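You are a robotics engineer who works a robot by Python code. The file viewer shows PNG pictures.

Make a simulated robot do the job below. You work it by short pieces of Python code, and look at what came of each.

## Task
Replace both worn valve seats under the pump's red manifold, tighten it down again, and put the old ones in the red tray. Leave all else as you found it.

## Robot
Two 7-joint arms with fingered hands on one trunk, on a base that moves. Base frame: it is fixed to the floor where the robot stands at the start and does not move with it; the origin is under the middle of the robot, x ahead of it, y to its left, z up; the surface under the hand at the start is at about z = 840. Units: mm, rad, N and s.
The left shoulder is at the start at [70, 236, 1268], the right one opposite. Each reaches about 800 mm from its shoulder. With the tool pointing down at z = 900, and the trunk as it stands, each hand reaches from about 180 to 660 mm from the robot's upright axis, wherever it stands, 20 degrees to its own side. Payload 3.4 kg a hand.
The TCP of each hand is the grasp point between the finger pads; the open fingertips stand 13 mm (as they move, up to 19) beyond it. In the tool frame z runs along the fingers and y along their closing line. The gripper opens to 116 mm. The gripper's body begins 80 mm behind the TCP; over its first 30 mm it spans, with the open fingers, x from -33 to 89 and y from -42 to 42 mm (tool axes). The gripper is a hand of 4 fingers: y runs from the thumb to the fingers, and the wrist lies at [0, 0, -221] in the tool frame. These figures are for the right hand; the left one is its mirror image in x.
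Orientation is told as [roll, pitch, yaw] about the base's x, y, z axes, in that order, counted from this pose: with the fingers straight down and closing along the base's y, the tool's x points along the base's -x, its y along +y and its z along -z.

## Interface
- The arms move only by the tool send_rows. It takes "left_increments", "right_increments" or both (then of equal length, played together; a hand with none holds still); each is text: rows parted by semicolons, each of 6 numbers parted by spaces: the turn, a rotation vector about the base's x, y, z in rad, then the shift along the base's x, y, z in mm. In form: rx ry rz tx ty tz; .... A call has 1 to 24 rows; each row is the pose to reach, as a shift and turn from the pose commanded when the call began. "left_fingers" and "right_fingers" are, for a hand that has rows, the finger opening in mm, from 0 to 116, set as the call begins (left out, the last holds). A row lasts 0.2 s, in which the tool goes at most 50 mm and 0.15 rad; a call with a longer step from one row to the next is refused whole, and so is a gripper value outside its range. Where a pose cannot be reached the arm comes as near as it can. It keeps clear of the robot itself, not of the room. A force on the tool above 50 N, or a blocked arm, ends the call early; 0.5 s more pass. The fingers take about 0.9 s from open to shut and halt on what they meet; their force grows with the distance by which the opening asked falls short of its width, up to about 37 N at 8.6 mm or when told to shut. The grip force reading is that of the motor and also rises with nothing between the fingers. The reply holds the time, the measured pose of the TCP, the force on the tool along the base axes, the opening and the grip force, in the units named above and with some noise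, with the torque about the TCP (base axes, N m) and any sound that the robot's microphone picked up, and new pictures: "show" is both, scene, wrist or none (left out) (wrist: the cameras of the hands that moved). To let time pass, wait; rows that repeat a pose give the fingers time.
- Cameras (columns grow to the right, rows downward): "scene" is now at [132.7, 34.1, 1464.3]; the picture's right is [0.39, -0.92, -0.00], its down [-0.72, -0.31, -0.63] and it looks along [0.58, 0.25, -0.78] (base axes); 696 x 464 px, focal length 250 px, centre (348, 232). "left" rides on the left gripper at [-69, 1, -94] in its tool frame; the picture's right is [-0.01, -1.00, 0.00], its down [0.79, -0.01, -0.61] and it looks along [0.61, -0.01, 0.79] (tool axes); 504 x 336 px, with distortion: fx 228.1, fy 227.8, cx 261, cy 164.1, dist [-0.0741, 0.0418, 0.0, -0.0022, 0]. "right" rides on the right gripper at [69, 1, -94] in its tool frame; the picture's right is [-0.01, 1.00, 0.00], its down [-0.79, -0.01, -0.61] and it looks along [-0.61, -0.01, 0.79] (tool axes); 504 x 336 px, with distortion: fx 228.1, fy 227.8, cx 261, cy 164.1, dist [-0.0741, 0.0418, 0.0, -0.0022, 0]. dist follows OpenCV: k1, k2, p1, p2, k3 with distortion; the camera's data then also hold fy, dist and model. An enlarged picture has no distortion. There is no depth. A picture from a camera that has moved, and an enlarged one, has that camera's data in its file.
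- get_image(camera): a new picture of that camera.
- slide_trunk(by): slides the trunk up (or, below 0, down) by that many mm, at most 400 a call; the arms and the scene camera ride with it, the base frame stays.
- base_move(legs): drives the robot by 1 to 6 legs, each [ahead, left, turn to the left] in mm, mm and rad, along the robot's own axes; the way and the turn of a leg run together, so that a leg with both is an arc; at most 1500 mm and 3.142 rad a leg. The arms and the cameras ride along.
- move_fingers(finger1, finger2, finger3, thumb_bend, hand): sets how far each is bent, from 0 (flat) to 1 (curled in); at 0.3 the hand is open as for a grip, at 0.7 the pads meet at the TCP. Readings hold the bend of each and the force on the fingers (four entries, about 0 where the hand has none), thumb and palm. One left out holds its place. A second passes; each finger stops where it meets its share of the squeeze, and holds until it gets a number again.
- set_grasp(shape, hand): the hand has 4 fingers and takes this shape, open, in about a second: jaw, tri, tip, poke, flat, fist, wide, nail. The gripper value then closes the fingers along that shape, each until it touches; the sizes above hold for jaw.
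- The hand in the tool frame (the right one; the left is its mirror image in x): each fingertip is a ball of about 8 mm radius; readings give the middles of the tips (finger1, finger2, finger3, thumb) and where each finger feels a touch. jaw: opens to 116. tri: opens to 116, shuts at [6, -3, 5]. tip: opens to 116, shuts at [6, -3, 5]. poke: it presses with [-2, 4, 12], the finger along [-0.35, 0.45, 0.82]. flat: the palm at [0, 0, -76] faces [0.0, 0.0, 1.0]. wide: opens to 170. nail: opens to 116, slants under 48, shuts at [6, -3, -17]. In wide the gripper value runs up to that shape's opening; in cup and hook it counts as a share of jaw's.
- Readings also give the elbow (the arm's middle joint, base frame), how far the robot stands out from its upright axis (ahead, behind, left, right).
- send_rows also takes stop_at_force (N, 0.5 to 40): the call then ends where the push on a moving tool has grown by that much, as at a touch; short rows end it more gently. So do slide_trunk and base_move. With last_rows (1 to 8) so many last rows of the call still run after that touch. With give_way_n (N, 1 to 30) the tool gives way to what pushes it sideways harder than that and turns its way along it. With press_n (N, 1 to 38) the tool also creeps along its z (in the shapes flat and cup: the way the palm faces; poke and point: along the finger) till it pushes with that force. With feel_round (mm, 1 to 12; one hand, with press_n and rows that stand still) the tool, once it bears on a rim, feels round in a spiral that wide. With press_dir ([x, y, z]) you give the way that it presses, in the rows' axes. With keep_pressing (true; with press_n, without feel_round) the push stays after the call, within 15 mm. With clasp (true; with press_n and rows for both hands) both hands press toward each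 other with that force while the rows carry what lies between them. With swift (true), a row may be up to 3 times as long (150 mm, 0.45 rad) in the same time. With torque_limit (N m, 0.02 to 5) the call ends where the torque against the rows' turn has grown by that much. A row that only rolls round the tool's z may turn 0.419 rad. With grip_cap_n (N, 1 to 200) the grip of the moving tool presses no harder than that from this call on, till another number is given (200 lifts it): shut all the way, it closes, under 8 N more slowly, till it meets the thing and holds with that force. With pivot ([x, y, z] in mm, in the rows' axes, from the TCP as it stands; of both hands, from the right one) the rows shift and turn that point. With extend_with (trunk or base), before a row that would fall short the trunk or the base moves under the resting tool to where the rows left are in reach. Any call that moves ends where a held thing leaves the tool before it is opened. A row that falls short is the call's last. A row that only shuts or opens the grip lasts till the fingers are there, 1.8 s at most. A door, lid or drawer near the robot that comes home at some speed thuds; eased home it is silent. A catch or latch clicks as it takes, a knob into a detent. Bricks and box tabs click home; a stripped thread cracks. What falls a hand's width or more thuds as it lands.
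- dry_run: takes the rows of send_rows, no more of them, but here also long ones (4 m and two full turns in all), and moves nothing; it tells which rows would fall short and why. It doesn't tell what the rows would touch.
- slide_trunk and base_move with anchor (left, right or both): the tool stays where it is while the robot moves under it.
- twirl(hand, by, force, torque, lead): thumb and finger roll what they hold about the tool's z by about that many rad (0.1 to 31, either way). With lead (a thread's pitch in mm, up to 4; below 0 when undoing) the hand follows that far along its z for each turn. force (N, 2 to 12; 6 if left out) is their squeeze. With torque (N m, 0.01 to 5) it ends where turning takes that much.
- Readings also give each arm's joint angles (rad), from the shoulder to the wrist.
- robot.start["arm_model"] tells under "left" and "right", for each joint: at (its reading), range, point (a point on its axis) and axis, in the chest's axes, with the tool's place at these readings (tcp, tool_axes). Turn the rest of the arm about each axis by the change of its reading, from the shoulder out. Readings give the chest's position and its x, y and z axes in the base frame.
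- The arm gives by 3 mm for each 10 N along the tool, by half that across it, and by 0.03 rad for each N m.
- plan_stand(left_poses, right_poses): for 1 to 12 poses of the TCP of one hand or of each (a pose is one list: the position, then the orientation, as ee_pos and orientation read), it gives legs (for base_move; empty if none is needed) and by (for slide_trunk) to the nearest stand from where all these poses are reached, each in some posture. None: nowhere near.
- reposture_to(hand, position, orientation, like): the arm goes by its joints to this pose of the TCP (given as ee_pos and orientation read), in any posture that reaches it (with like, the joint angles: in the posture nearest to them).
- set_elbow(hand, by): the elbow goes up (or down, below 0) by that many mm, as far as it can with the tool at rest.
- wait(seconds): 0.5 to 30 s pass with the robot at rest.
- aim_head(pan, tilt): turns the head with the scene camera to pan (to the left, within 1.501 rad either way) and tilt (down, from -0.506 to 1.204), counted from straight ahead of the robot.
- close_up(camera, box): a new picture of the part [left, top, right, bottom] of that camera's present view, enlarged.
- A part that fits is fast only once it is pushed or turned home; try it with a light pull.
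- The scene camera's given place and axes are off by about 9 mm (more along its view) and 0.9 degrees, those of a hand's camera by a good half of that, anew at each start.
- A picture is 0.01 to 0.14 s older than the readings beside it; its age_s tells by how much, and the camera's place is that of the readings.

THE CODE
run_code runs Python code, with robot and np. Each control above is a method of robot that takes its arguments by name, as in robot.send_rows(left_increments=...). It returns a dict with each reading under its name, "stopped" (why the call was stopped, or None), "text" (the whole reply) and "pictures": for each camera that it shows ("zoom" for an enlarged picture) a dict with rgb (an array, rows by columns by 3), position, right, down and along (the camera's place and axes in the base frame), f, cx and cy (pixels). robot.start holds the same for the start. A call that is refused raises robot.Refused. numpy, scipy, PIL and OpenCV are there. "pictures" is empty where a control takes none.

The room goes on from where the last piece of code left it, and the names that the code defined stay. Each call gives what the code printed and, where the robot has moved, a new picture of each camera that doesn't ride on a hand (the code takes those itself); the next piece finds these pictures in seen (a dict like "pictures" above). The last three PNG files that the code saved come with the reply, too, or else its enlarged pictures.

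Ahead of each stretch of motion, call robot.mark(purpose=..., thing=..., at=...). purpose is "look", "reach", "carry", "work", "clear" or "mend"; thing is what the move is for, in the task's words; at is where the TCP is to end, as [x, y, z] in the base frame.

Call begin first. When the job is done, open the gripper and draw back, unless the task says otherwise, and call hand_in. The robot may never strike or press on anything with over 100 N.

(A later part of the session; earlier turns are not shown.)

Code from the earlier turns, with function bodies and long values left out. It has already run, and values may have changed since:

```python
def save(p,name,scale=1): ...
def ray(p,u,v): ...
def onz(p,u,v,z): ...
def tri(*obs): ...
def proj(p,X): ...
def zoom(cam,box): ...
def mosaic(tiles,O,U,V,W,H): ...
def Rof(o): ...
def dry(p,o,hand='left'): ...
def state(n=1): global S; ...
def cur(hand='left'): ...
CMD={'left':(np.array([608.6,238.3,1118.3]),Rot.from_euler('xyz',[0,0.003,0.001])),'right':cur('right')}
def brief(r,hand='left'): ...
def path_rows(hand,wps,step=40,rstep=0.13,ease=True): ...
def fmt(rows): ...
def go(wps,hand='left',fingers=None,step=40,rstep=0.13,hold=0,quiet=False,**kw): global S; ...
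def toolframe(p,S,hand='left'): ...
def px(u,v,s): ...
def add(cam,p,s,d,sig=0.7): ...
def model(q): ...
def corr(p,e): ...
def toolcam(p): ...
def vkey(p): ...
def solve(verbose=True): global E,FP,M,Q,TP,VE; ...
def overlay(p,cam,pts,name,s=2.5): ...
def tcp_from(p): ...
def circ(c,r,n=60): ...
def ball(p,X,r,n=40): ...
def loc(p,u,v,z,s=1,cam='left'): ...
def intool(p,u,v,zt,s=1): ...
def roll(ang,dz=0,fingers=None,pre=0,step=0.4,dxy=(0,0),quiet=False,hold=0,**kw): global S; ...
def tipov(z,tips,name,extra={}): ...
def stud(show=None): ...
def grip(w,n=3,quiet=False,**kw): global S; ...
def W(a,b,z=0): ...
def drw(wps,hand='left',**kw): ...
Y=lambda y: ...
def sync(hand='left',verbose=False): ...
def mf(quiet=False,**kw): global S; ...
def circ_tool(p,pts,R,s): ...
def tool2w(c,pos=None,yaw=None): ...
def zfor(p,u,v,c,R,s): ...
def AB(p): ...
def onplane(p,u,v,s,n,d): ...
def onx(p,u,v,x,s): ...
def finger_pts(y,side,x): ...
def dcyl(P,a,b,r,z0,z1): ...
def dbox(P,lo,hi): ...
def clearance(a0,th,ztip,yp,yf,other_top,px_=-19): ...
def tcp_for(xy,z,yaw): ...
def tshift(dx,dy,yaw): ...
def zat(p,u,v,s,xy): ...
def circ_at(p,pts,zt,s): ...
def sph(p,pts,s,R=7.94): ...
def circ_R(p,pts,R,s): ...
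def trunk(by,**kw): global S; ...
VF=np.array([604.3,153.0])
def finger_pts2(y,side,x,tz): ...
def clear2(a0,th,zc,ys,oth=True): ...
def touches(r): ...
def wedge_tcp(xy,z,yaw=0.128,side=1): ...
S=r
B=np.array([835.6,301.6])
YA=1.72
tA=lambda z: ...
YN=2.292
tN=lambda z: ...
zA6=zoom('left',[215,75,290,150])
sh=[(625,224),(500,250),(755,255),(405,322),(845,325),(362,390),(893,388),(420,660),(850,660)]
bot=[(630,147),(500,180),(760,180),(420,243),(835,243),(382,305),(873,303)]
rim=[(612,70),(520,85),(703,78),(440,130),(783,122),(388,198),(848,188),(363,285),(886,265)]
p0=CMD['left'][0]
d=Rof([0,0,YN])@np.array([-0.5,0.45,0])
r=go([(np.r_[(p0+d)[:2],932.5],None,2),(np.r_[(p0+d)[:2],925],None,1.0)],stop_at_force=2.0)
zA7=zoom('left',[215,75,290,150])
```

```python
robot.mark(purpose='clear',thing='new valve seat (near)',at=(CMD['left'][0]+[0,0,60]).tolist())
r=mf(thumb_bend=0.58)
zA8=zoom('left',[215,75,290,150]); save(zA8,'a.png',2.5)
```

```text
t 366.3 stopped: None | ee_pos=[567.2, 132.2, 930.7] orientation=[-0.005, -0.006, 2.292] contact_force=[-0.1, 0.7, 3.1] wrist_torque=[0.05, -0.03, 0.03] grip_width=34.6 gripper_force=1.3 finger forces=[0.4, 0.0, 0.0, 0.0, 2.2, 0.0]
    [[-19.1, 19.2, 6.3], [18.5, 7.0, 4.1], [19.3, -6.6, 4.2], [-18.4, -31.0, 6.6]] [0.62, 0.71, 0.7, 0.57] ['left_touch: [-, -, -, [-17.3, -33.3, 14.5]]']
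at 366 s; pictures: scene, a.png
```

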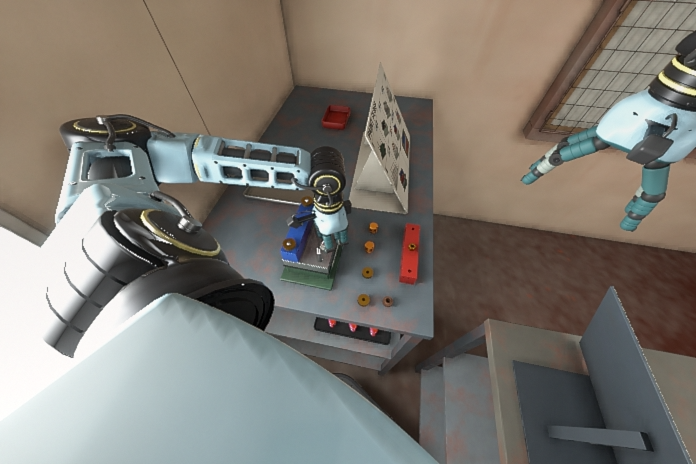

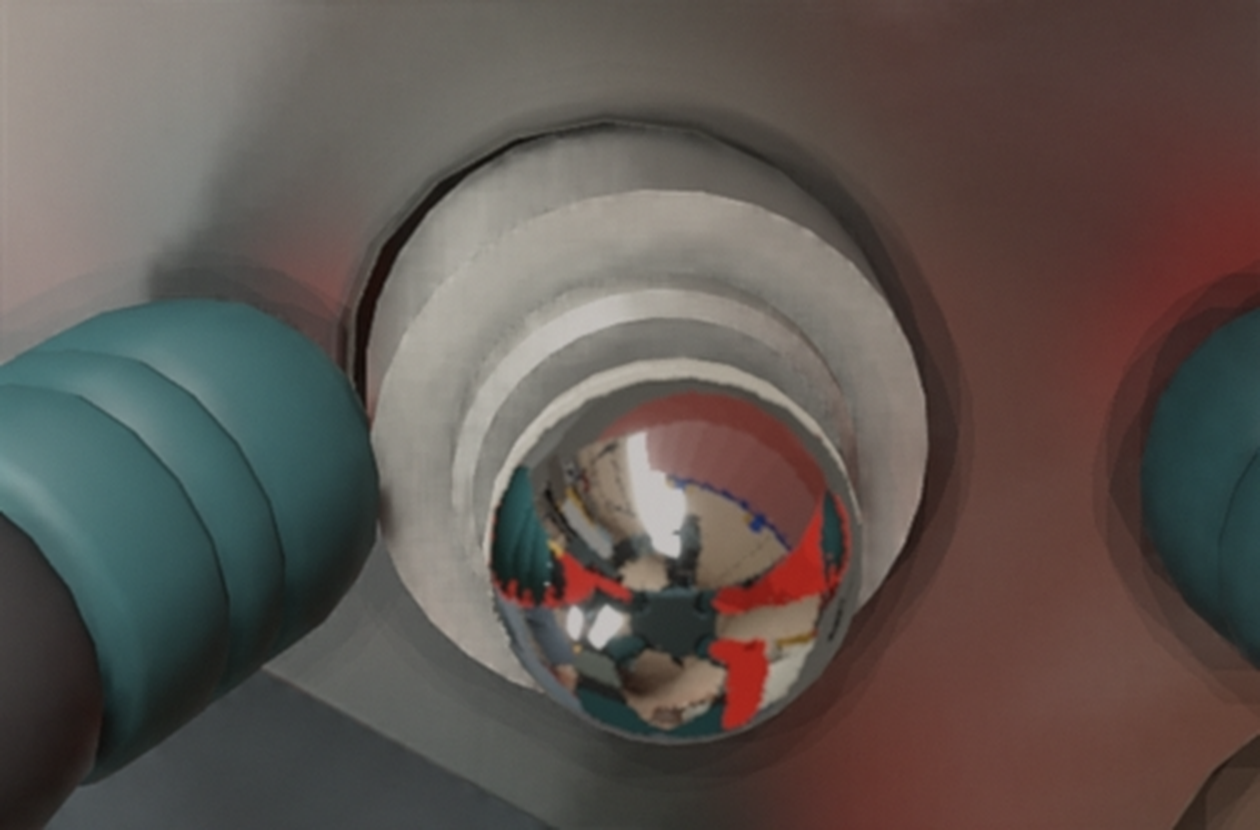

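```python
r=mf(finger1=0.58)
zA9=zoom('left',[215,75,290,150]); save(zA9,'a.png',2.5)
```

```text
t 367.8 stopped: None | ee_pos=[567.0, 132.2, 929.4] orientation=[-0.007, -0.006, 2.291] contact_force=[-0.3, 0.5, 0.3] wrist_torque=[-0.01, -0.01, 0.0] grip_width=41.9 gripper_force=0.0 finger forces=[0.1, 0.1, 0.0, 0.0, 0.0, 0.1]
    [[-19.4, 27.5, 4.6], [18.5, 7.0, 4.1], [19.3, -6.6, 4.2], [-18.5, -30.3, 5.8]] [0.57, 0.71, 0.7, 0.55] []
at 368 s; pictures: scene, a.png
```

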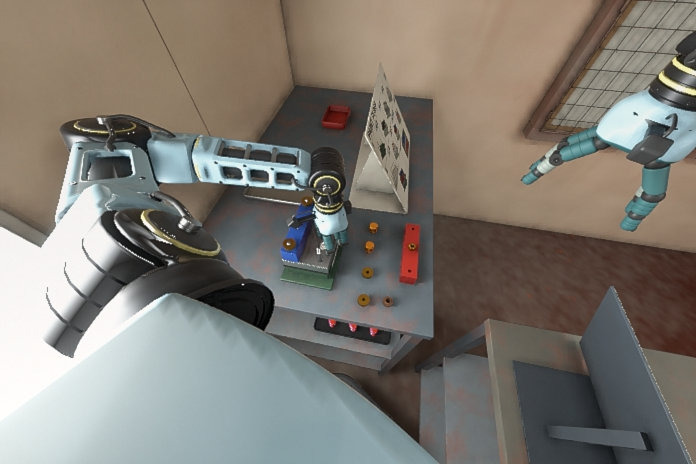

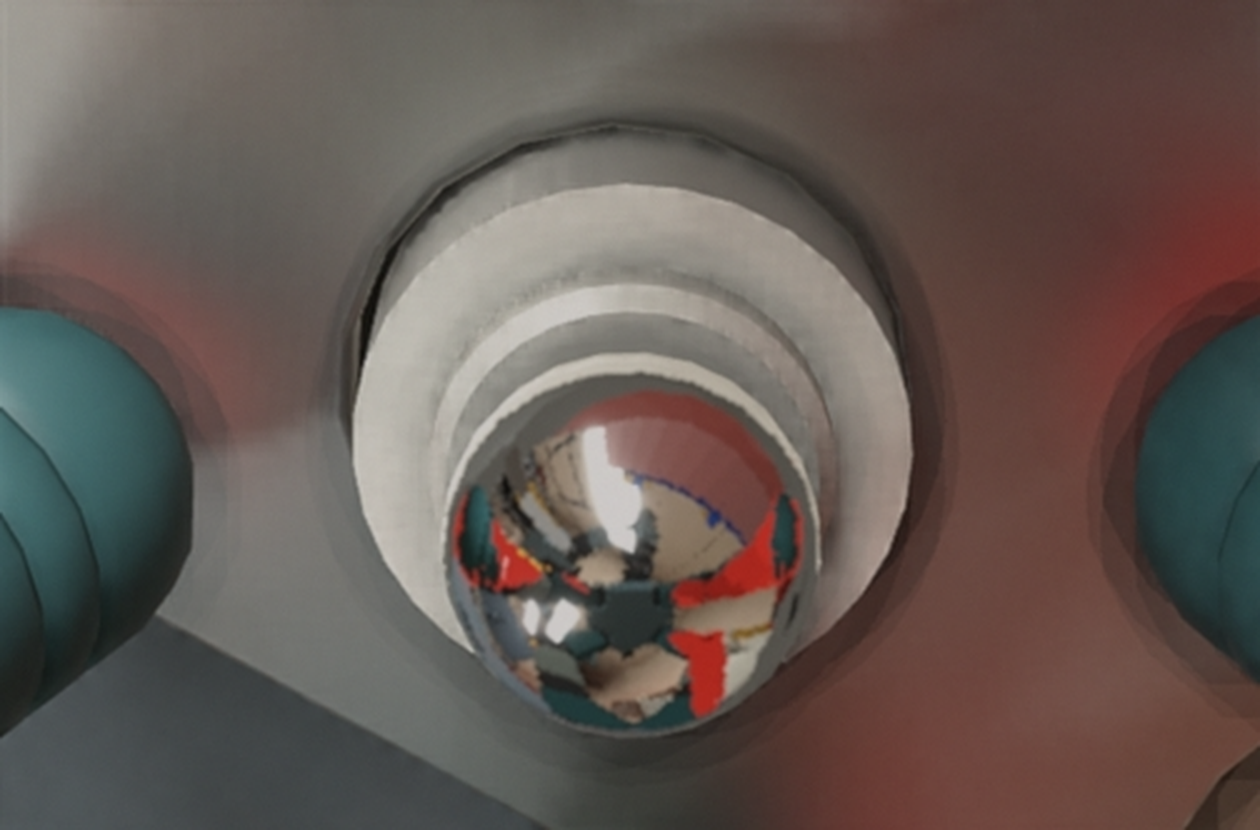

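```python
sh=[(630,183),(500,214),(760,212),(400,303),(860,297),(352,430),(912,430),(400,575),(880,565),(455,638)]
for R in (12.4,12.5):
    c=circ_R(zA9,sh,R,2.5); print(c.round(1),tool2w(c).round(1))
NEWN_REL=CMD['left'][0].copy()
p0=CMD['left'][0]
tB=lambda z: tcp_for(B,z,YA)
print(drw([(p0+[0,0,70],None,40),(tB(1005),Y(YA),45)]))
print(drw([(p0+[0,0,70],None,40),(tB(1005),Y(YA),45),(tB(858),None,45)]))
```

```text
[-20.1   0.1   6. ] [553.7 147.3 923.5]
[-19.8   0.1   6.5] [553.8 147.1 923. ]
every row is in reach
left fingertips at the last pose, as now bent (base frame): [[809.0, 297.0, 1000.0], [834.0, 263.0, 1001.0], [848.0, 265.0, 1001.0], [865.0, 306.0, 1000.0]]
left hand would fall short: row 11, 12, 13 (row 11: the arm is stretched; short by 26.0 mm and 0.0 rad; the last pose is in reach with the trunk moved by -100.0 mm; with extend_with the robot looks for a place from which the rows are in reach)
left fingertips at the last pose, as now bent (base frame): [[809.0, 297.0, 853.0], [834.0, 263.0, 854.0], [848.0, 265.0, 854.0], [865.0, 306.0, 853.0]]
at 368 s; pictures: scene
```

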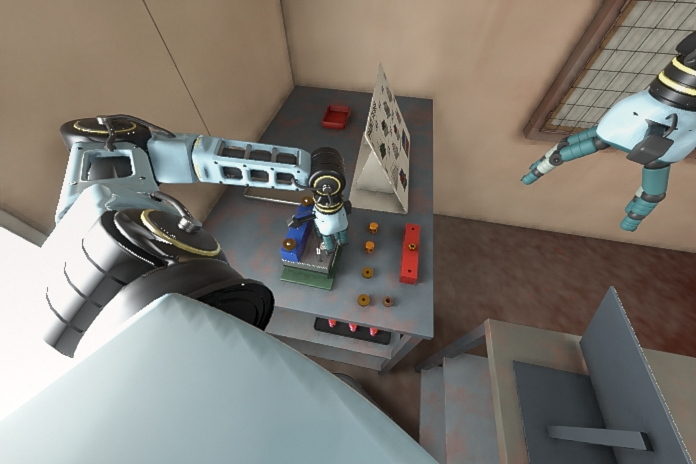

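```python
robot.mark(purpose='reach',thing='new valve seat (far)',at=tcp_for(B,859,YA).tolist())
p0=CMD['left'][0]
Bc=B+np.array([-1.0,-0.5])
tB=lambda z: tcp_for(Bc,z,YA)
wps=[(p0+[0,0,25],None,13),(p0+[0,0,70],None,28),(p0+[60,35,82],Y(2.15),40),(tB(1005)-[30,15,0],Y(1.78),45),(tB(1000),Y(YA),25)]
r=go(wps)
r=trunk(-110)
zB=zoom('left',[170,50,350,200]); save(zB,'a.png',2.5)
```

```text
t 372.1 stopped: None | ee_pos=[837.3, 283.3, 1000.1] orientation=[-0.005, -0.001, 1.722] contact_force=[-0.5, -0.3, 0.9] wrist_torque=[-0.04, -0.01, 0.04] grip_width=38.8 gripper_force=0.1 finger forces=[0.0, 0.1, 0.1, 0.1, 0.0, 0.0]
    ["left joints allow a turn about the tool's z of: [3.142, -2.793]"]
t 374.1 stopped: None | ee_pos=[836.5, 283.4, 889.9] orientation=[-0.005, -0.001, 1.724] contact_force=[-0.7, 0.5, 0.6] wrist_torque=[-0.03, 0.02, 0.0] grip_width=38.8 gripper_force=0.1 finger forces=[0.0, 0.0, 0.1, 0.0, 0.0, 0.0]
    [-665.0, 275.0] [122.3, -29.9, 1158.6] [526.3, 255.2, 1116.2] [0.3, 0.1, 0.4]
at 374 s; pictures: scene, a.png
```

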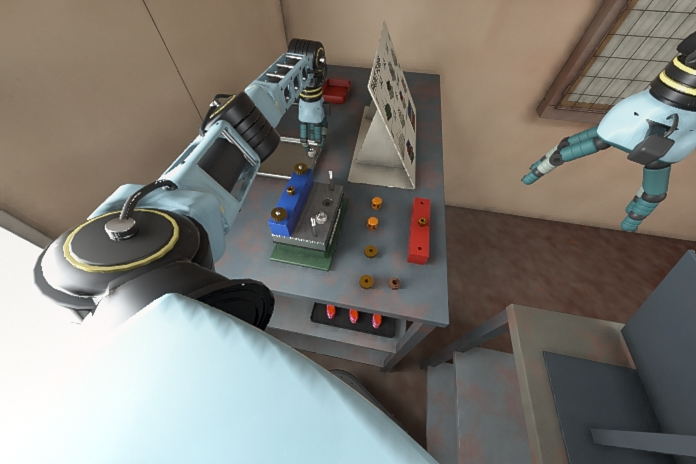

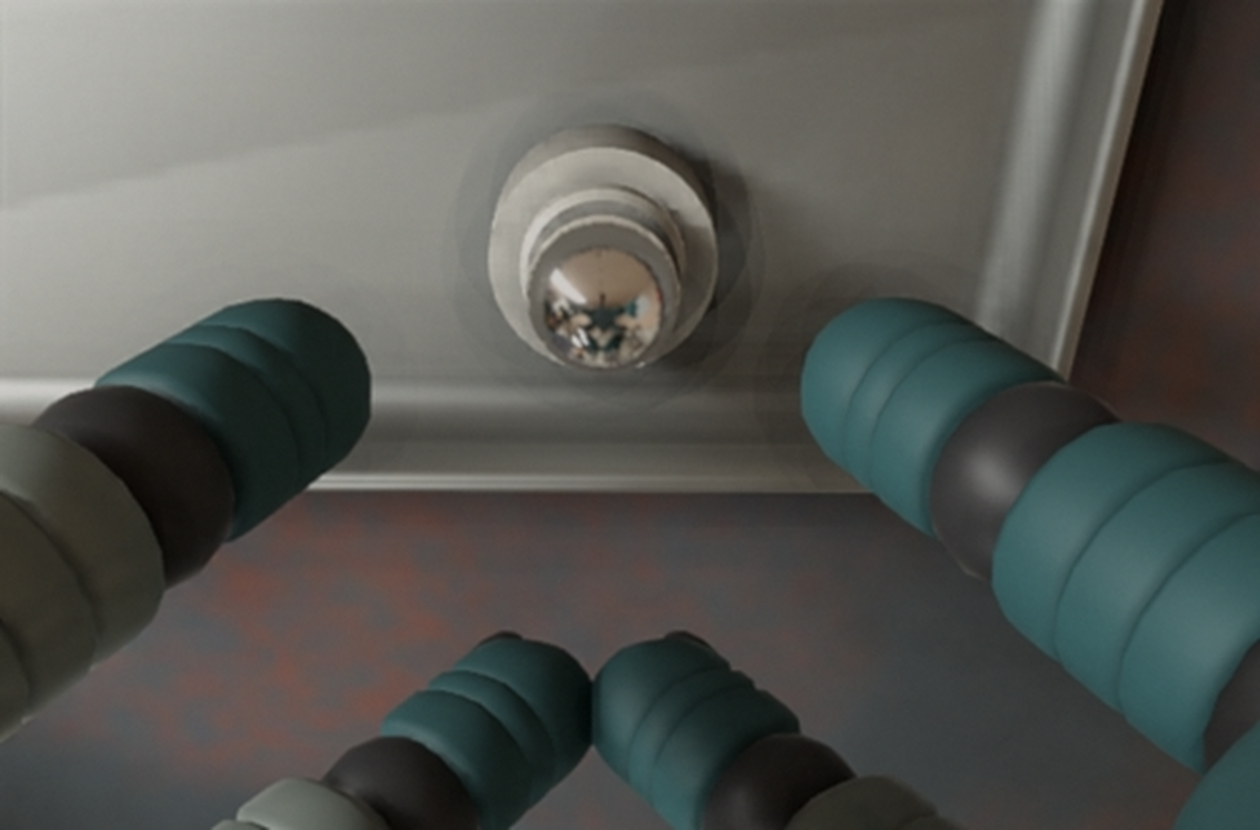

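```python
pts=[(488,262),(718,262),(607,147),(522,182),(688,182),(515,335),(695,330)]
zt=889.9-856.1
c,R=circ_at(zB,pts,zt,2.5); print(c,R)
print([intool(zB,u,v,zt,2.5).round(1) for u,v in ((330,490),(850,492))])
print(CMD['left'][0])
d=Rof([0,0,YA])@np.array([c[0]+19.5,c[1]-0.2,0]); print(d)
pB=CMD['left'][0]+d
r=go([(np.r_[pB[:2],867],None,10),(np.r_[pB[:2],859.2],None,2)],hold=1,stop_at_force=2)
print(r['left_fingertips'],touches(r))
zB2=zoom('left',[170,50,350,200]); save(zB2,'a.png',2.5)
```

```text
[-18.9780322   -0.89849646] 12.545765483995005
[array([ 9.2, 32.7, 33.8]), array([  9.4, -31. ,  33.8])]
[837.42436331 282.31109445 890.        ]
[ 1.16388279 -0.35287635  0.        ]
t 376.2 stopped: None | ee_pos=[838.7, 284.4, 859.7] orientation=[-0.005, -0.001, 1.724] contact_force=[0.1, 0.2, 0.6] wrist_torque=[-0.03, 0.02, 0.03] grip_width=38.8 gripper_force=0.0 finger forces=[0.1, 0.0, 0.0, 0.1, 0.0, 0.1]
    ["left joints allow a turn about the tool's z of: [2.967, -2.967]"]
[[-19.4, 27.5, 4.6], [18.5, 7.0, 4.1], [19.3, -6.6, 4.2], [-18.9, -27.1, 4.5]] []
at 376 s; pictures: scene, a.png
```

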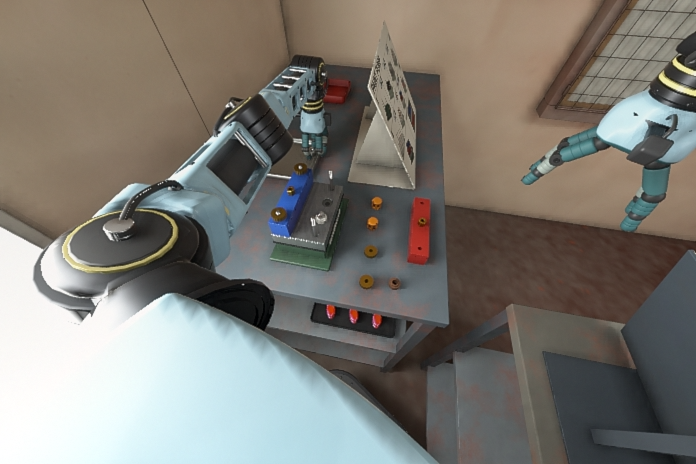

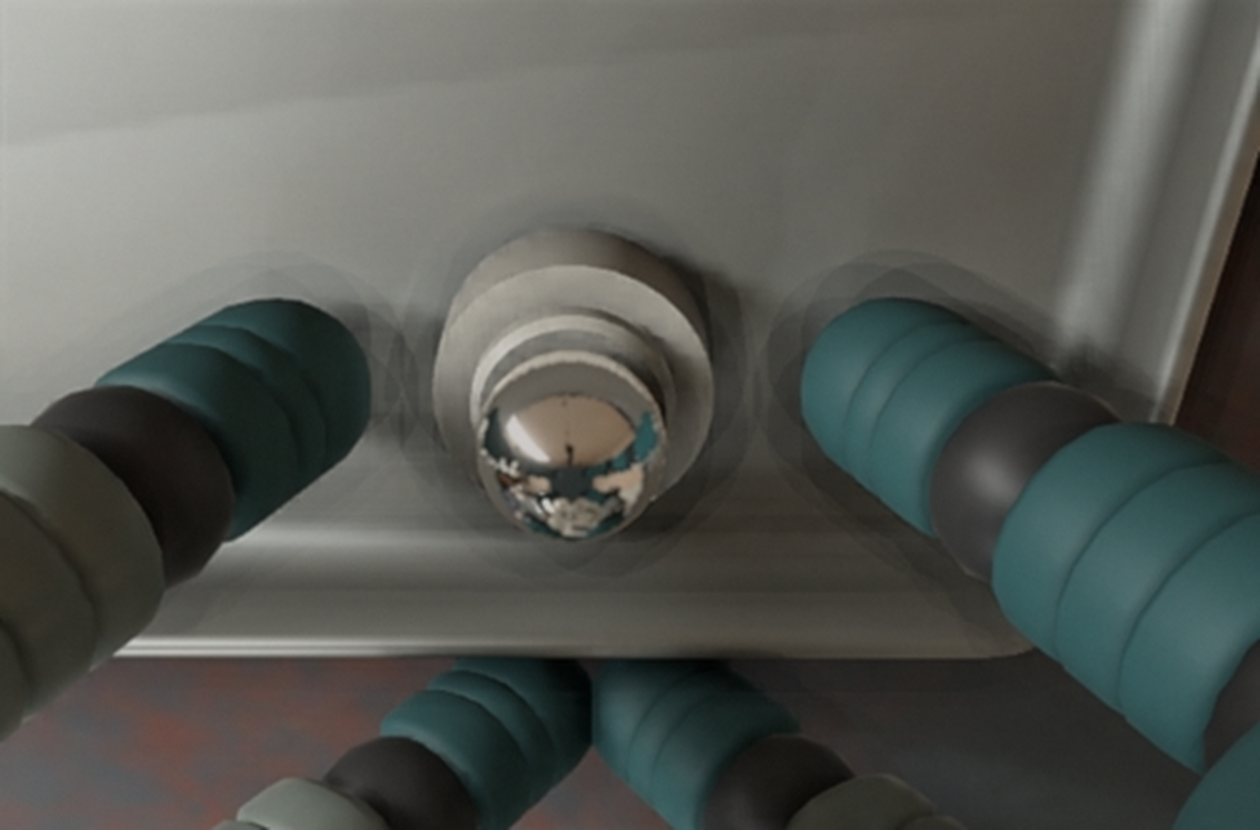

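```python
pts=[(433,395),(714,395),(575,265),(470,305),(680,305),(462,472),(688,470)]
c=circ_R(zB2,pts,12.45,2.5); print('seat',c.round(1), circ_at(zB2,pts,3.6,2.5))
```

```text
seat [-19.3   1.4   2. ] (array([-18.46467858,   1.4815572 ]), 12.622027441020235)
at 376 s; pictures: none, as the robot has not moved
```

```python
r=mf(finger1=0.637,thumb_bend=0.637)
YF=1.105
robot.mark(purpose='carry',thing='new valve seat (far) with its ball',at=tcp_for(VF,929,YF).tolist())
zB3=zoom('left',[170,50,350,200]); save(zB3,'a.png',2.5)
if min(r['left_finger forces'][0],r['left_finger forces'][4])>3:
    p0=CMD['left'][0]
    r=go([(p0+[0,0,6],None,3),(p0+[0,0,30],None,9)]); print(touches(r))
    zB4=zoom('left',[170,50,350,200]); save(zB4,'b.png',2.5)
```

```text
t 377.4 stopped: None | ee_pos=[838.7, 284.6, 859.5] orientation=[-0.005, -0.001, 1.724] contact_force=[-0.3, -0.1, -0.3] wrist_torque=[-0.01, 0.0, 0.02] grip_width=21.4 gripper_force=3.2 finger forces=[3.1, 0.0, 0.0, 0.0, 3.2, 0.0]
    [[-19.3, 17.1, 5.4], [18.5, 7.0, 4.1], [19.3, -6.6, 4.2], [-19.2, -18.4, 4.7]] [0.63, 0.71, 0.7, 0.62] ['left_touch: [[-19.2, 12.2, 5.3], -, -, [-18.5, -12.0, 4.4]]']
t 379.1 stopped: None | ee_pos=[838.4, 284.7, 889.8] orientation=[-0.005, -0.001, 1.724] contact_force=[-0.5, 0.4, -0.1] wrist_torque=[-0.02, 0.03, 0.01] grip_width=21.4 gripper_force=3.5 finger forces=[3.3, 0.0, 0.0, 0.1, 3.3, 0.0]
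    ["left joints allow a turn about the tool's z of: [3.142, -2.967]"]
['left_touch: [[-18.9, 12.0, 4.4], -, -, [-18.1, -12.2, 3.5]]']
at 379 s; pictures: scene, a.png, b.png
```

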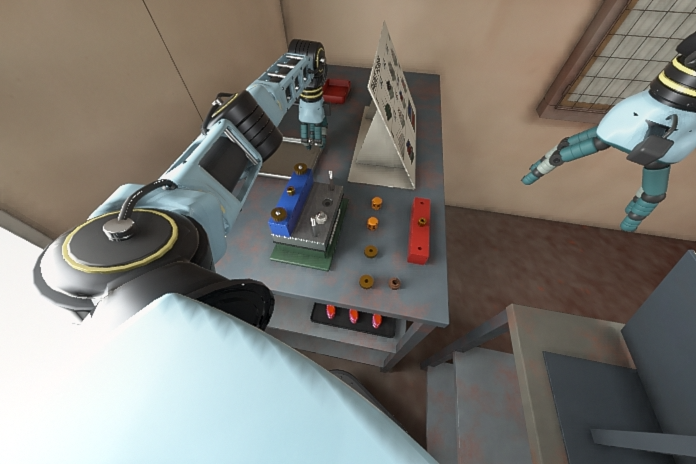

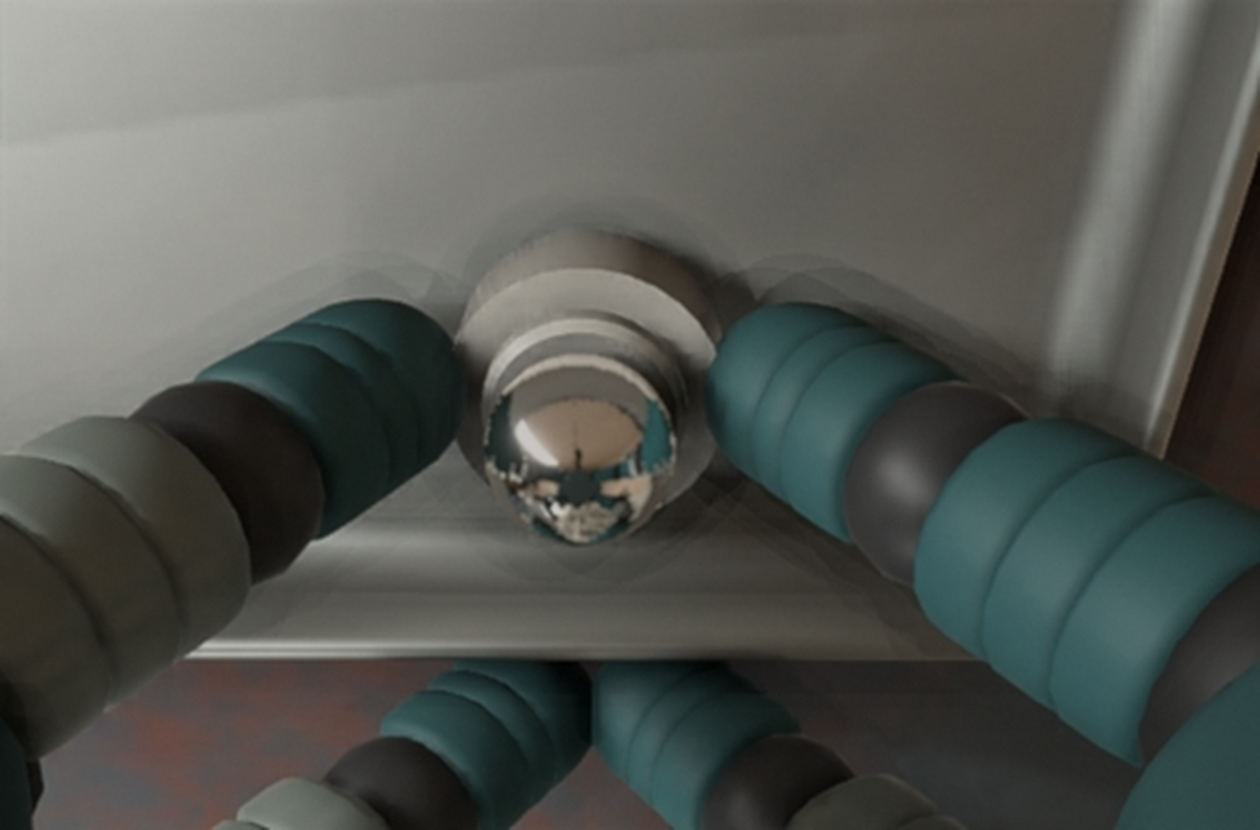

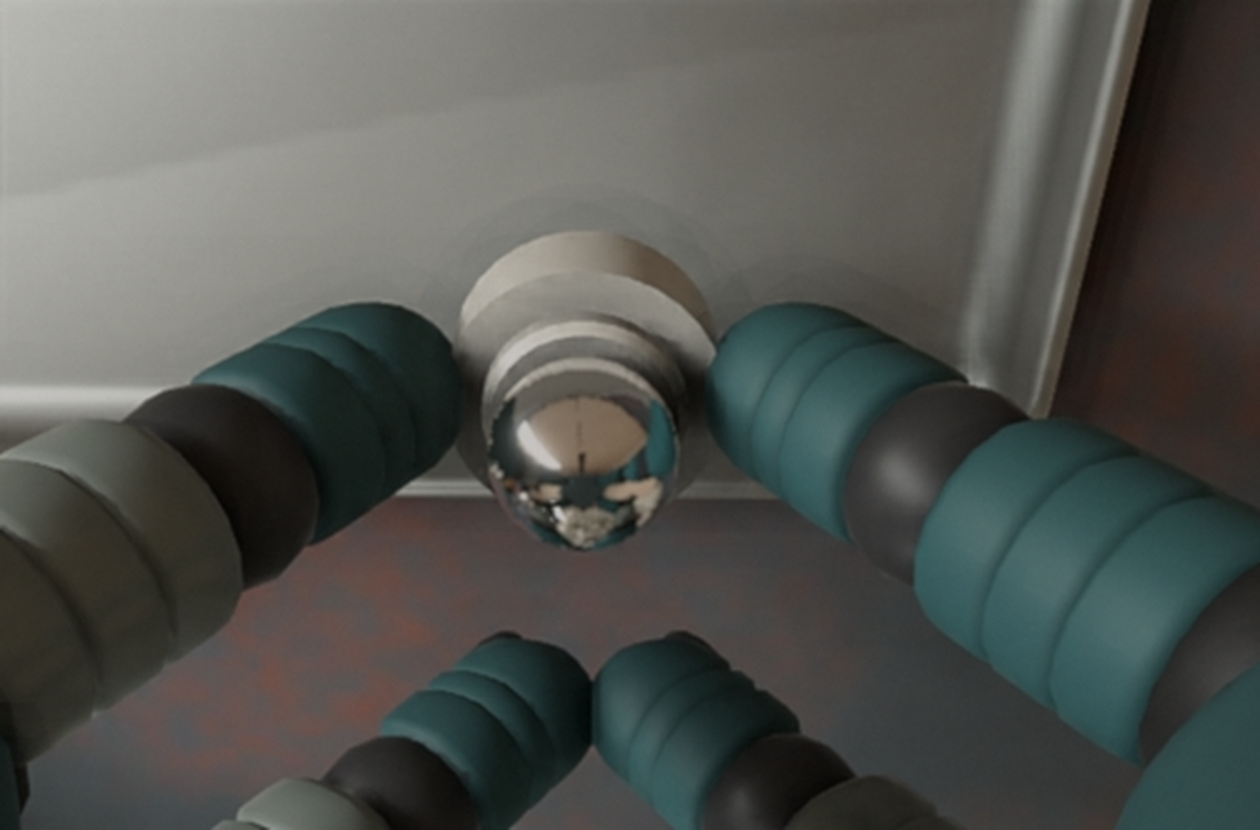

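```python
r=mf(finger1=0.645,thumb_bend=0.645)
r=trunk(110); print(touches(r))
zB5=zoom('left',[170,50,350,200]); save(zB5,'b.png',2.5)
YF=np.radians(59)+0.128
p0=CMD['left'][0]
tF=lambda z: np.r_[VF,z]-Rof([0,0,YF])@np.array([-18.8,0.3,0])
if min(r['left_finger forces'][0],r['left_finger forces'][4])>3:
    wps=[(p0+[-20,-12,10],Y(YA-0.05),20),(tF(1012)+[35,20,0],Y(YF+0.08),34),(tF(1000),Y(YF),22),(tF(950),Y(YF),18)]
    print(drw(wps))
    r=go(wps,hold=1); print(touches(r))
    zB6=zoom('left',[170,50,350,200]); save(zB6,'a.png',2.5)
```

```text
t 380.1 stopped: None | ee_pos=[838.3, 284.5, 889.7] orientation=[-0.005, -0.001, 1.724] contact_force=[0.3, -0.4, -0.4] wrist_torque=[0.03, 0.02, 0.03] grip_width=19.8 gripper_force=5.4 finger forces=[5.1, 0.0, 0.1, 0.0, 5.9, 0.0]
    [[-18.2, 18.7, 6.2], [18.5, 7.0, 4.1], [19.3, -6.6, 4.2], [-19.2, -16.5, 4.9]] [0.62, 0.71, 0.7, 0.65] ['left_touch: [[-19.1, 13.3, 9.3], -, -, [-17.9, -10.9, 5.8]]']
t 381.0 stopped: the held thing left the tool; the commanded pose is now the measured one | ee_pos=[837.9, 281.8, 894.9] orientation=[-0.004, -0.001, 1.722] contact_force=[-1.1, -0.8, 1.5] wrist_torque=[0.04, -0.02, 0.01] grip_width=19.8 gripper_force=0.1 finger forces=[0.0, 0.0, 0.0, 0.0, 0.0, 0.0]
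    ['stopped: the held thing left the tool; the commanded pose is now the measured one']
    [-673.0, 267.0] [123.9, -30.4, 1168.0] [530.4, 249.0, 1125.3] [-0.5, -0.7, 0.5]
[]
at 381 s; pictures: scene, b.png
```

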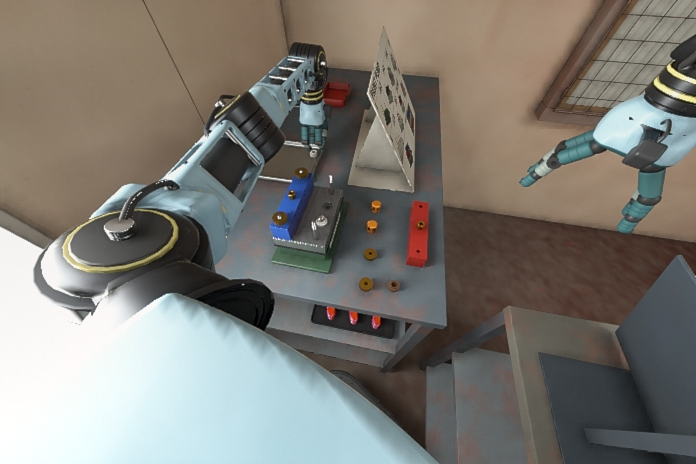

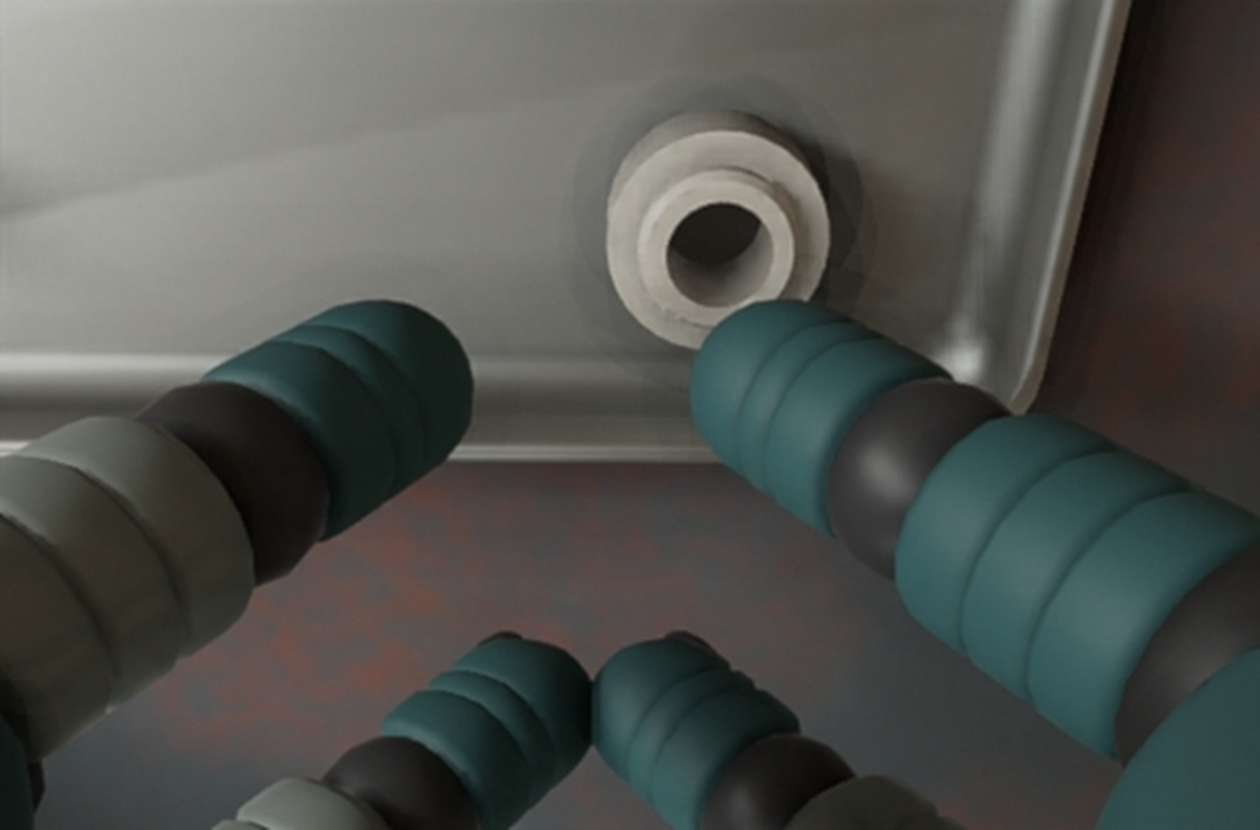

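```python
p=robot.get_image(camera='left')['pictures']['left']; save(p,'a.png',2); pl=p
z=zoom('scene',[240,110,360,210]); save(z,'b.png',1.6)
print(r['text'])
```

```text
clock: 381.0
left_ee_pos: [837.9, 281.8, 894.9]
left_orientation: [-0.004, -0.001, 1.722]
left_contact_force: [-1.1, -0.8, 1.5]
left_wrist_torque: [0.04, -0.02, 0.01]
left_grip_width: 19.8
left_gripper_force: 0.1
left_shape: fingers
left_bend: [0.63, 0.71, 0.7, 0.64]
left_finger forces: [0.0, 0.0, 0.0, 0.0, 0.0, 0.0]
left_fingertips: [[-18.8, 17.9, 4.7], [18.5, 7.0, 4.1], [19.3, -6.6, 4.2], [-19.3, -16.8, 5.2]]
left_joint angles: [1.264, 0.799, -0.824, 0.466, -2.133, 1.595, 0.124]
left_elbow: [530.4, 249.0, 1125.3]
right_ee_pos: [610.4, -256.6, 1089.9]
right_orientation: [-0.004, 0.004, -0.396]
right_contact_force: [-0.5, -0.7, 0.5]
right_wrist_torque: [0.04, -0.03, -0.04]
right_grip_width: 115.8
right_gripper_force: 0.1
right_shape: jaw
right_bend: [0.3, 0.3, 0.3, 0.3]
right_finger forces: [0.0, 0.1, 0.0, 0.1, 0.0, 0.1]
right_fingertips: [[18.5, 65.6, 5.2], [-19.0, 65.8, 4.9], [-19.5, -65.6, 5.5], [18.1, -65.9, 5.1]]
right_joint angles: [2.056, 0.073, -1.911, 0.997, -1.009, 1.602, 2.417]
right_elbow: [322.6, -363.2, 1291.7]
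trunk travel left (down, up): [-673.0, 267.0]
robot x, y, heading: [117.9, -29.9, -0.401]
stands out: [600.0, 263.0, 653.0, 302.0]
chest position: [123.9, -30.4, 1168.0]
chest axes: [[0.9225, -0.3859, -0.0041], [0.3859, 0.9225, -0.0016], [0.0044, -0.0002, 1.0]]
head pan, tilt: [0.723, 0.951]
stopped: the held thing left the tool; the commanded pose is now the measured one
at 383 s; pictures: a.png, b.png
```

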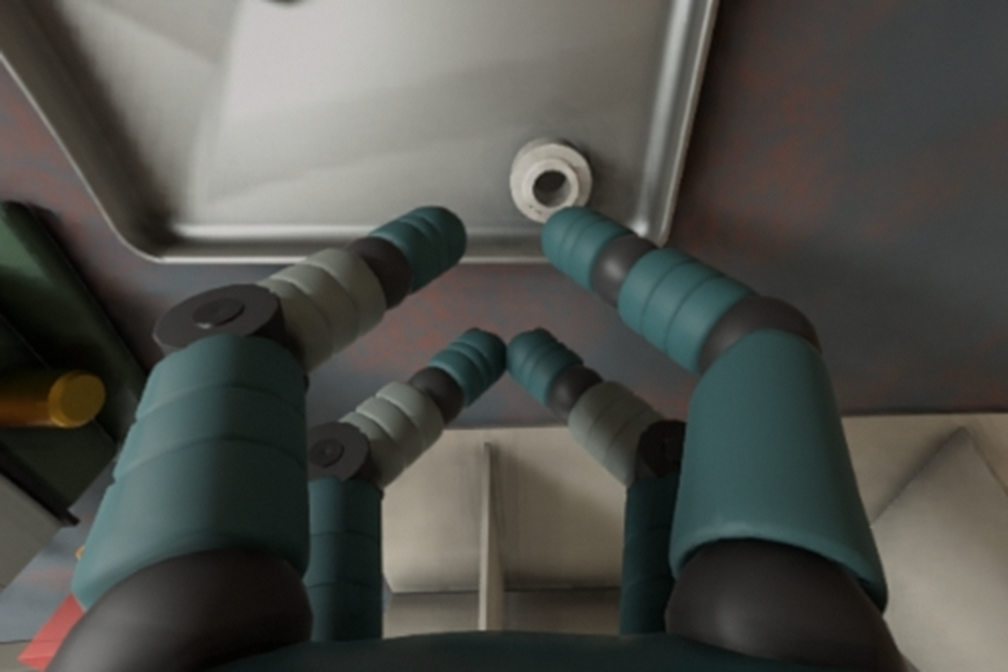

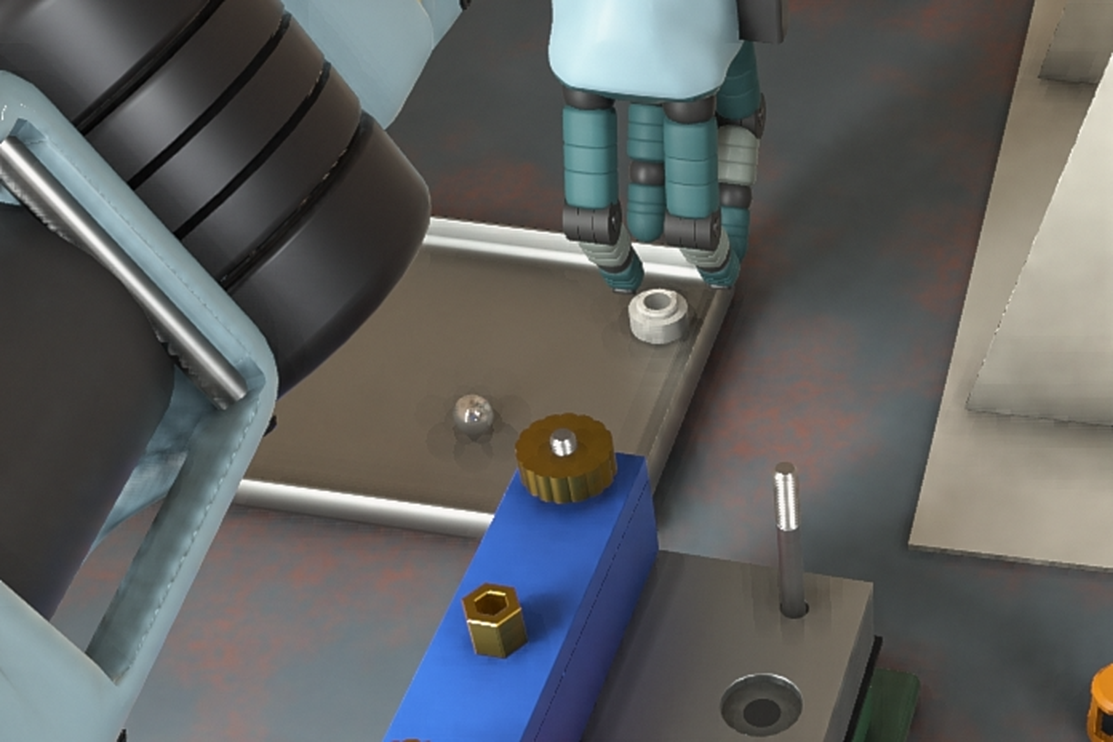

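```python
CMD['left']=(np.array(S['left_ee_pos']),Y(YA)); print(sync())
CMD['right']=cur('right')
def wpt(p,u,v,z,s): return onz(corr(p,E['left']),*px(u,v,s),z)
for z in (853,856,859,862):
    print(z,'right rim',AB(wpt(zB,600,491,z,2.5)).round(1),AB(wpt(zB2,600,657,z,2.5)).round(1),'far rim',AB(wpt(zB,1100,255,z,2.5)).round(1),AB(wpt(zB2,1215,290,z,2.5)).round(1),AB(wpt(zB5,1075,235,z,2.5)).round(1))
pts=[(606,240),(830,240),(722,130),(640,163),(800,163),(635,315),(820,285)]
zt=S['left_ee_pos'][2]-856.1
c,R=circ_at(zB5,pts,zt,2.5); print(c,R, AB(tool2w([*c,zt])))
B2=tool2w([*c,zt])[:2]
print('fillet start',AB(wpt(zB5,955,235,844,2.5)),'inner top',AB(wpt(zB5,1055,235,857,2.5)))
zs=zoom('scene',[240,110,360,210]); 
print('ball',onz(corr(zs,E['scene']),*px(473,414,1.6),852),'seat',onz(corr(zs,E['scene']),*px(659,300,1.6),860.5),B2)
save(zs,'a.png',1.6)
```

```text
[839.13198246 282.98157728 898.3       ]
853 right rim [867.3 159.7 853. ] [869.7 158.7 853. ] far rim [923.5 192.  853. ] [923.2 201.2 853. ] [923.6 192.1 853. ]
856 right rim [867.3 161.5 856. ] [869.7 161.2 856. ] far rim [922.2 193.1 856. ] [921.6 202.3 856. ] [922.4 193.2 856. ]
859 right rim [867.3 163.3 859. ] [869.7 163.6 859. ] far rim [921.  194.2 859. ] [920.  203.5 859. ] [921.2 194.3 859. ]
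862 right rim [867.3 165.2 862. ] [869.7 166.  862. ] far rim [919.8 195.3 862. ] [918.5 204.7 862. ] [920.1 195.3 862. ]
[-19.49571132 -13.64565906] 12.463130545774082 [880.7 190.6 856.2]
fillet start [912.2 188.6 844. ] inner top [919.8 193.5 857. ]
ball [768.07800056 351.15573408 852.        ] seat [852.62423534 304.32718384 860.5       ] [848.60085148 303.19034995]
at 383 s; pictures: scene, a.png
```

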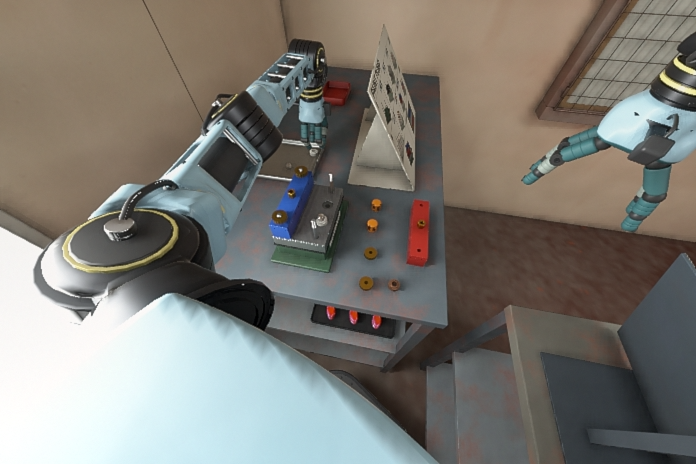

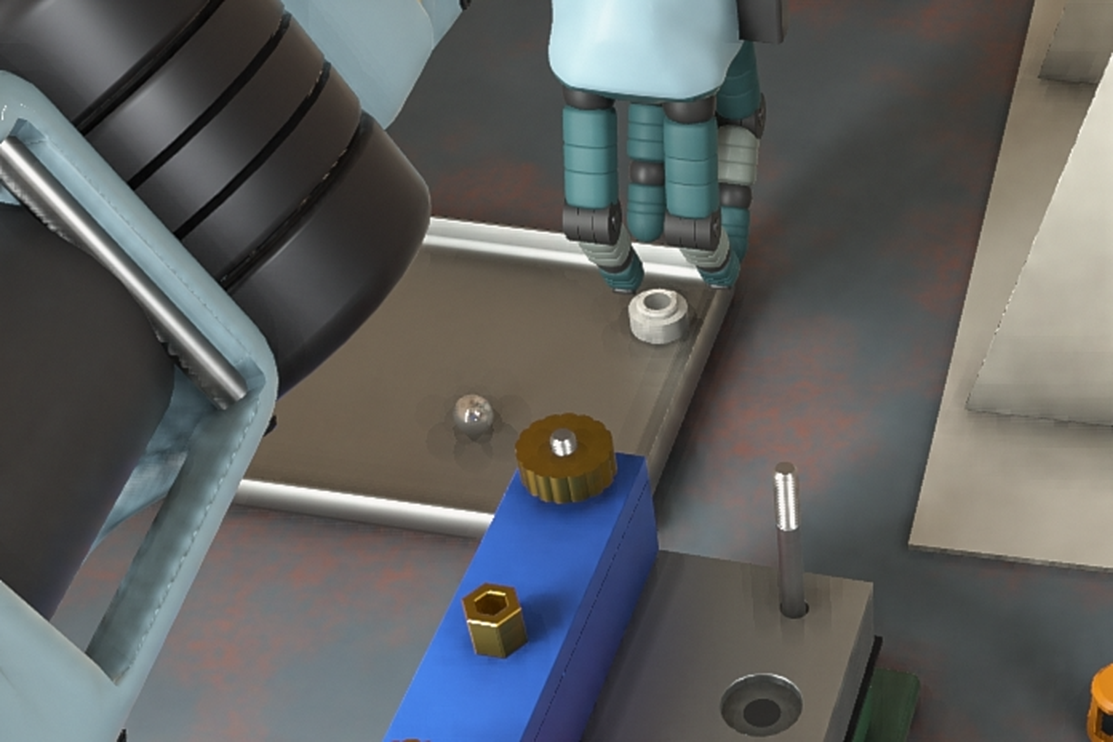

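```python
tB=lambda z: np.r_[B2,z]-Rof([0,0,YA])@np.array([-19.5,0.2,0])
off=CMD['left'][0]-np.array(S['left_ee_pos']); print(off)
robot.mark(purpose='mend',thing='new valve seat (far)',at=tB(858).tolist())
wps=[(tB(880),None,10),(tB(867),None,7),(tB(858.0),None,2)]
print(drw(wps))
r=mf(finger1=0.58,thumb_bend=0.59)
r=go(wps,hold=1,stop_at_force=2); print(r['left_fingertips'],touches(r))
zB2=zoom('left',[170,50,350,200]); save(zB2,'a.png',2.5)
```

```text
[1.23198246 1.18157728 3.4       ]
left hand would fall short: row 2, 3, 4, 5, 6, 7, 8, 9, 10 (row 2: the arm is stretched; short by 7.0 mm and 0.0 rad; no clear posture reaches the last pose from here; it does with the base 100.0 mm ahead and 0.0 to the left; it does with the tool turned by [0.035, -0.262, 0.0] rad about the base axes; with extend_with the robot looks for a place from which the rows are in reach)
left fingertips at the last pose, as now bent (base frame): [[832.0, 300.0, 853.0], [847.0, 264.0, 853.0], [861.0, 266.0, 853.0], [865.0, 305.0, 854.0]]
t 383.6 stopped: None | ee_pos=[838.1, 283.9, 898.1] orientation=[-0.005, -0.001, 1.724] contact_force=[0.8, -0.3, 0.3] wrist_torque=[-0.02, 0.01, -0.03] grip_width=35.9 gripper_force=0.1 finger forces=[0.0, 0.1, 0.0, 0.0, 0.0, 0.0]
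    [[-18.7, 25.9, 4.1], [18.5, 7.0, 4.1], [19.3, -6.6, 4.2], [-18.8, -23.4, 5.7]] [0.57, 0.71, 0.7, 0.59] []
t 384.5 stopped: None | ee_pos=[842.9, 284.0, 890.6] orientation=[-0.004, 0.0, 1.724] contact_force=[0.0, 0.1, -0.1] wrist_torque=[0.0, 0.0, -0.03] grip_width=35.9 gripper_force=0.0 finger forces=[0.1, 0.0, 0.0, 0.0, 0.0, 0.0]
    ['left hand out of reach, approached as far as the arm can: row 2 (row 2: the arm is stretched; short by 8.0 mm and 0.0 rad)', "left joints allow a turn about the tool's z of: [2.967, -2.967]"]
[[-18.7, 25.9, 4.1], [18.5, 7.0, 4.1], [19.3, -6.6, 4.2], [-18.8, -23.4, 5.7]] []
at 385 s; pictures: scene, a.png
```

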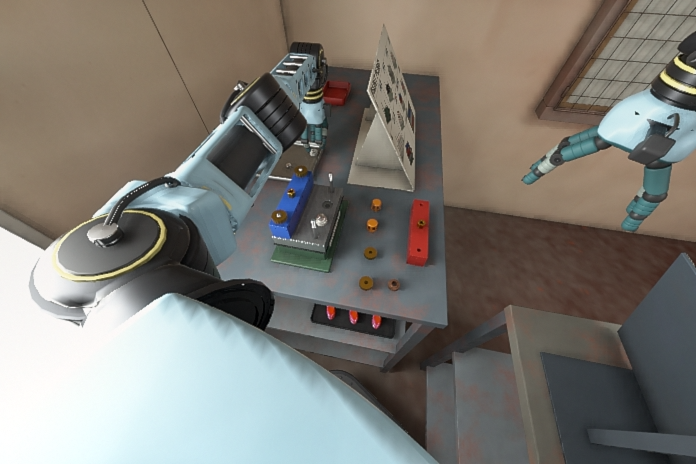

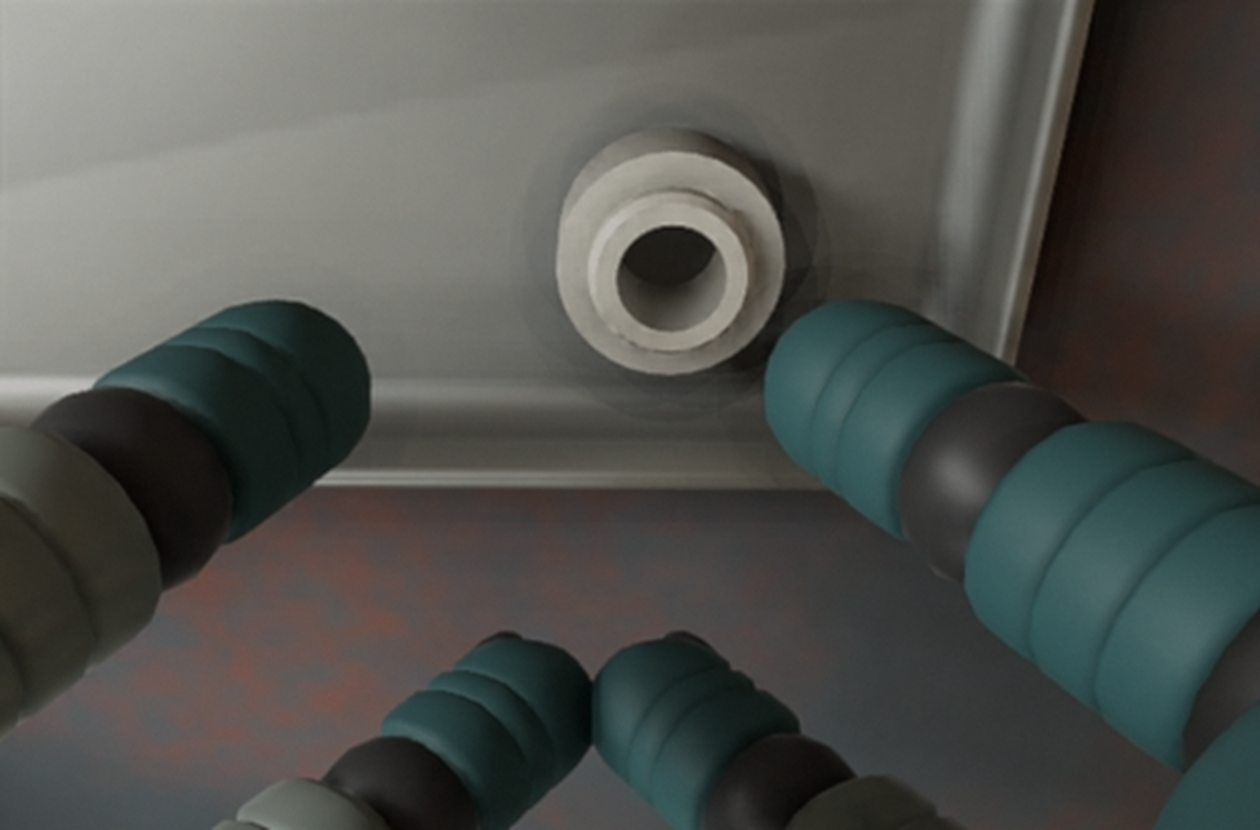

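```python
CMD['left']=(np.array(S['left_ee_pos']),Y(YA)); print(sync(), S['left_ee_pos'])
pts=[(556,265),(785,265),(675,152),(590,188),(755,185),(585,340),(755,340),(670,375)]
zt=S['left_ee_pos'][2]-856.1
c,R=circ_at(zB2,pts,zt,2.5); print(c,R, tool2w([*c,zt]))
B2=tool2w([*c,zt])[:2]
for yy in (-11,-13,-15,-17):
    tB=lambda z: np.r_[B2,z]-Rof([0,0,YA])@np.array([-19.3,yy,0])
    print(yy,tB(858),drw([(tB(880),None,10),(tB(858.0),None,10)])[:120])
```

```text
[842.33079628 283.43193849 891.5875    ] [842.9, 284.0, 890.6]
[-18.36595996  -8.28244908] 12.533924895920249 [848.41901823 303.43583709 856.13340571]
-11 [840.41018932 282.71510691 858.        ] every row is in reach
left fingertips at the last pose, as now bent (base frame): [[811.0, 297.0, 854.0], [836.0, 263.0,
-13 [838.43240979 282.41780551 858.        ] every row is in reach
left fingertips at the last pose, as now bent (base frame): [[809.0, 297.0, 854.0], [834.0, 263.0,
-15 [836.45463026 282.1205041  858.        ] every row is in reach
left fingertips at the last pose, as now bent (base frame): [[807.0, 297.0, 854.0], [832.0, 262.0,
-17 [834.47685073 281.8232027  858.        ] every row is in reach
left fingertips at the last pose, as now bent (base frame): [[805.0, 296.0, 854.0], [830.0, 262.0,
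at 385 s; pictures: scene
```

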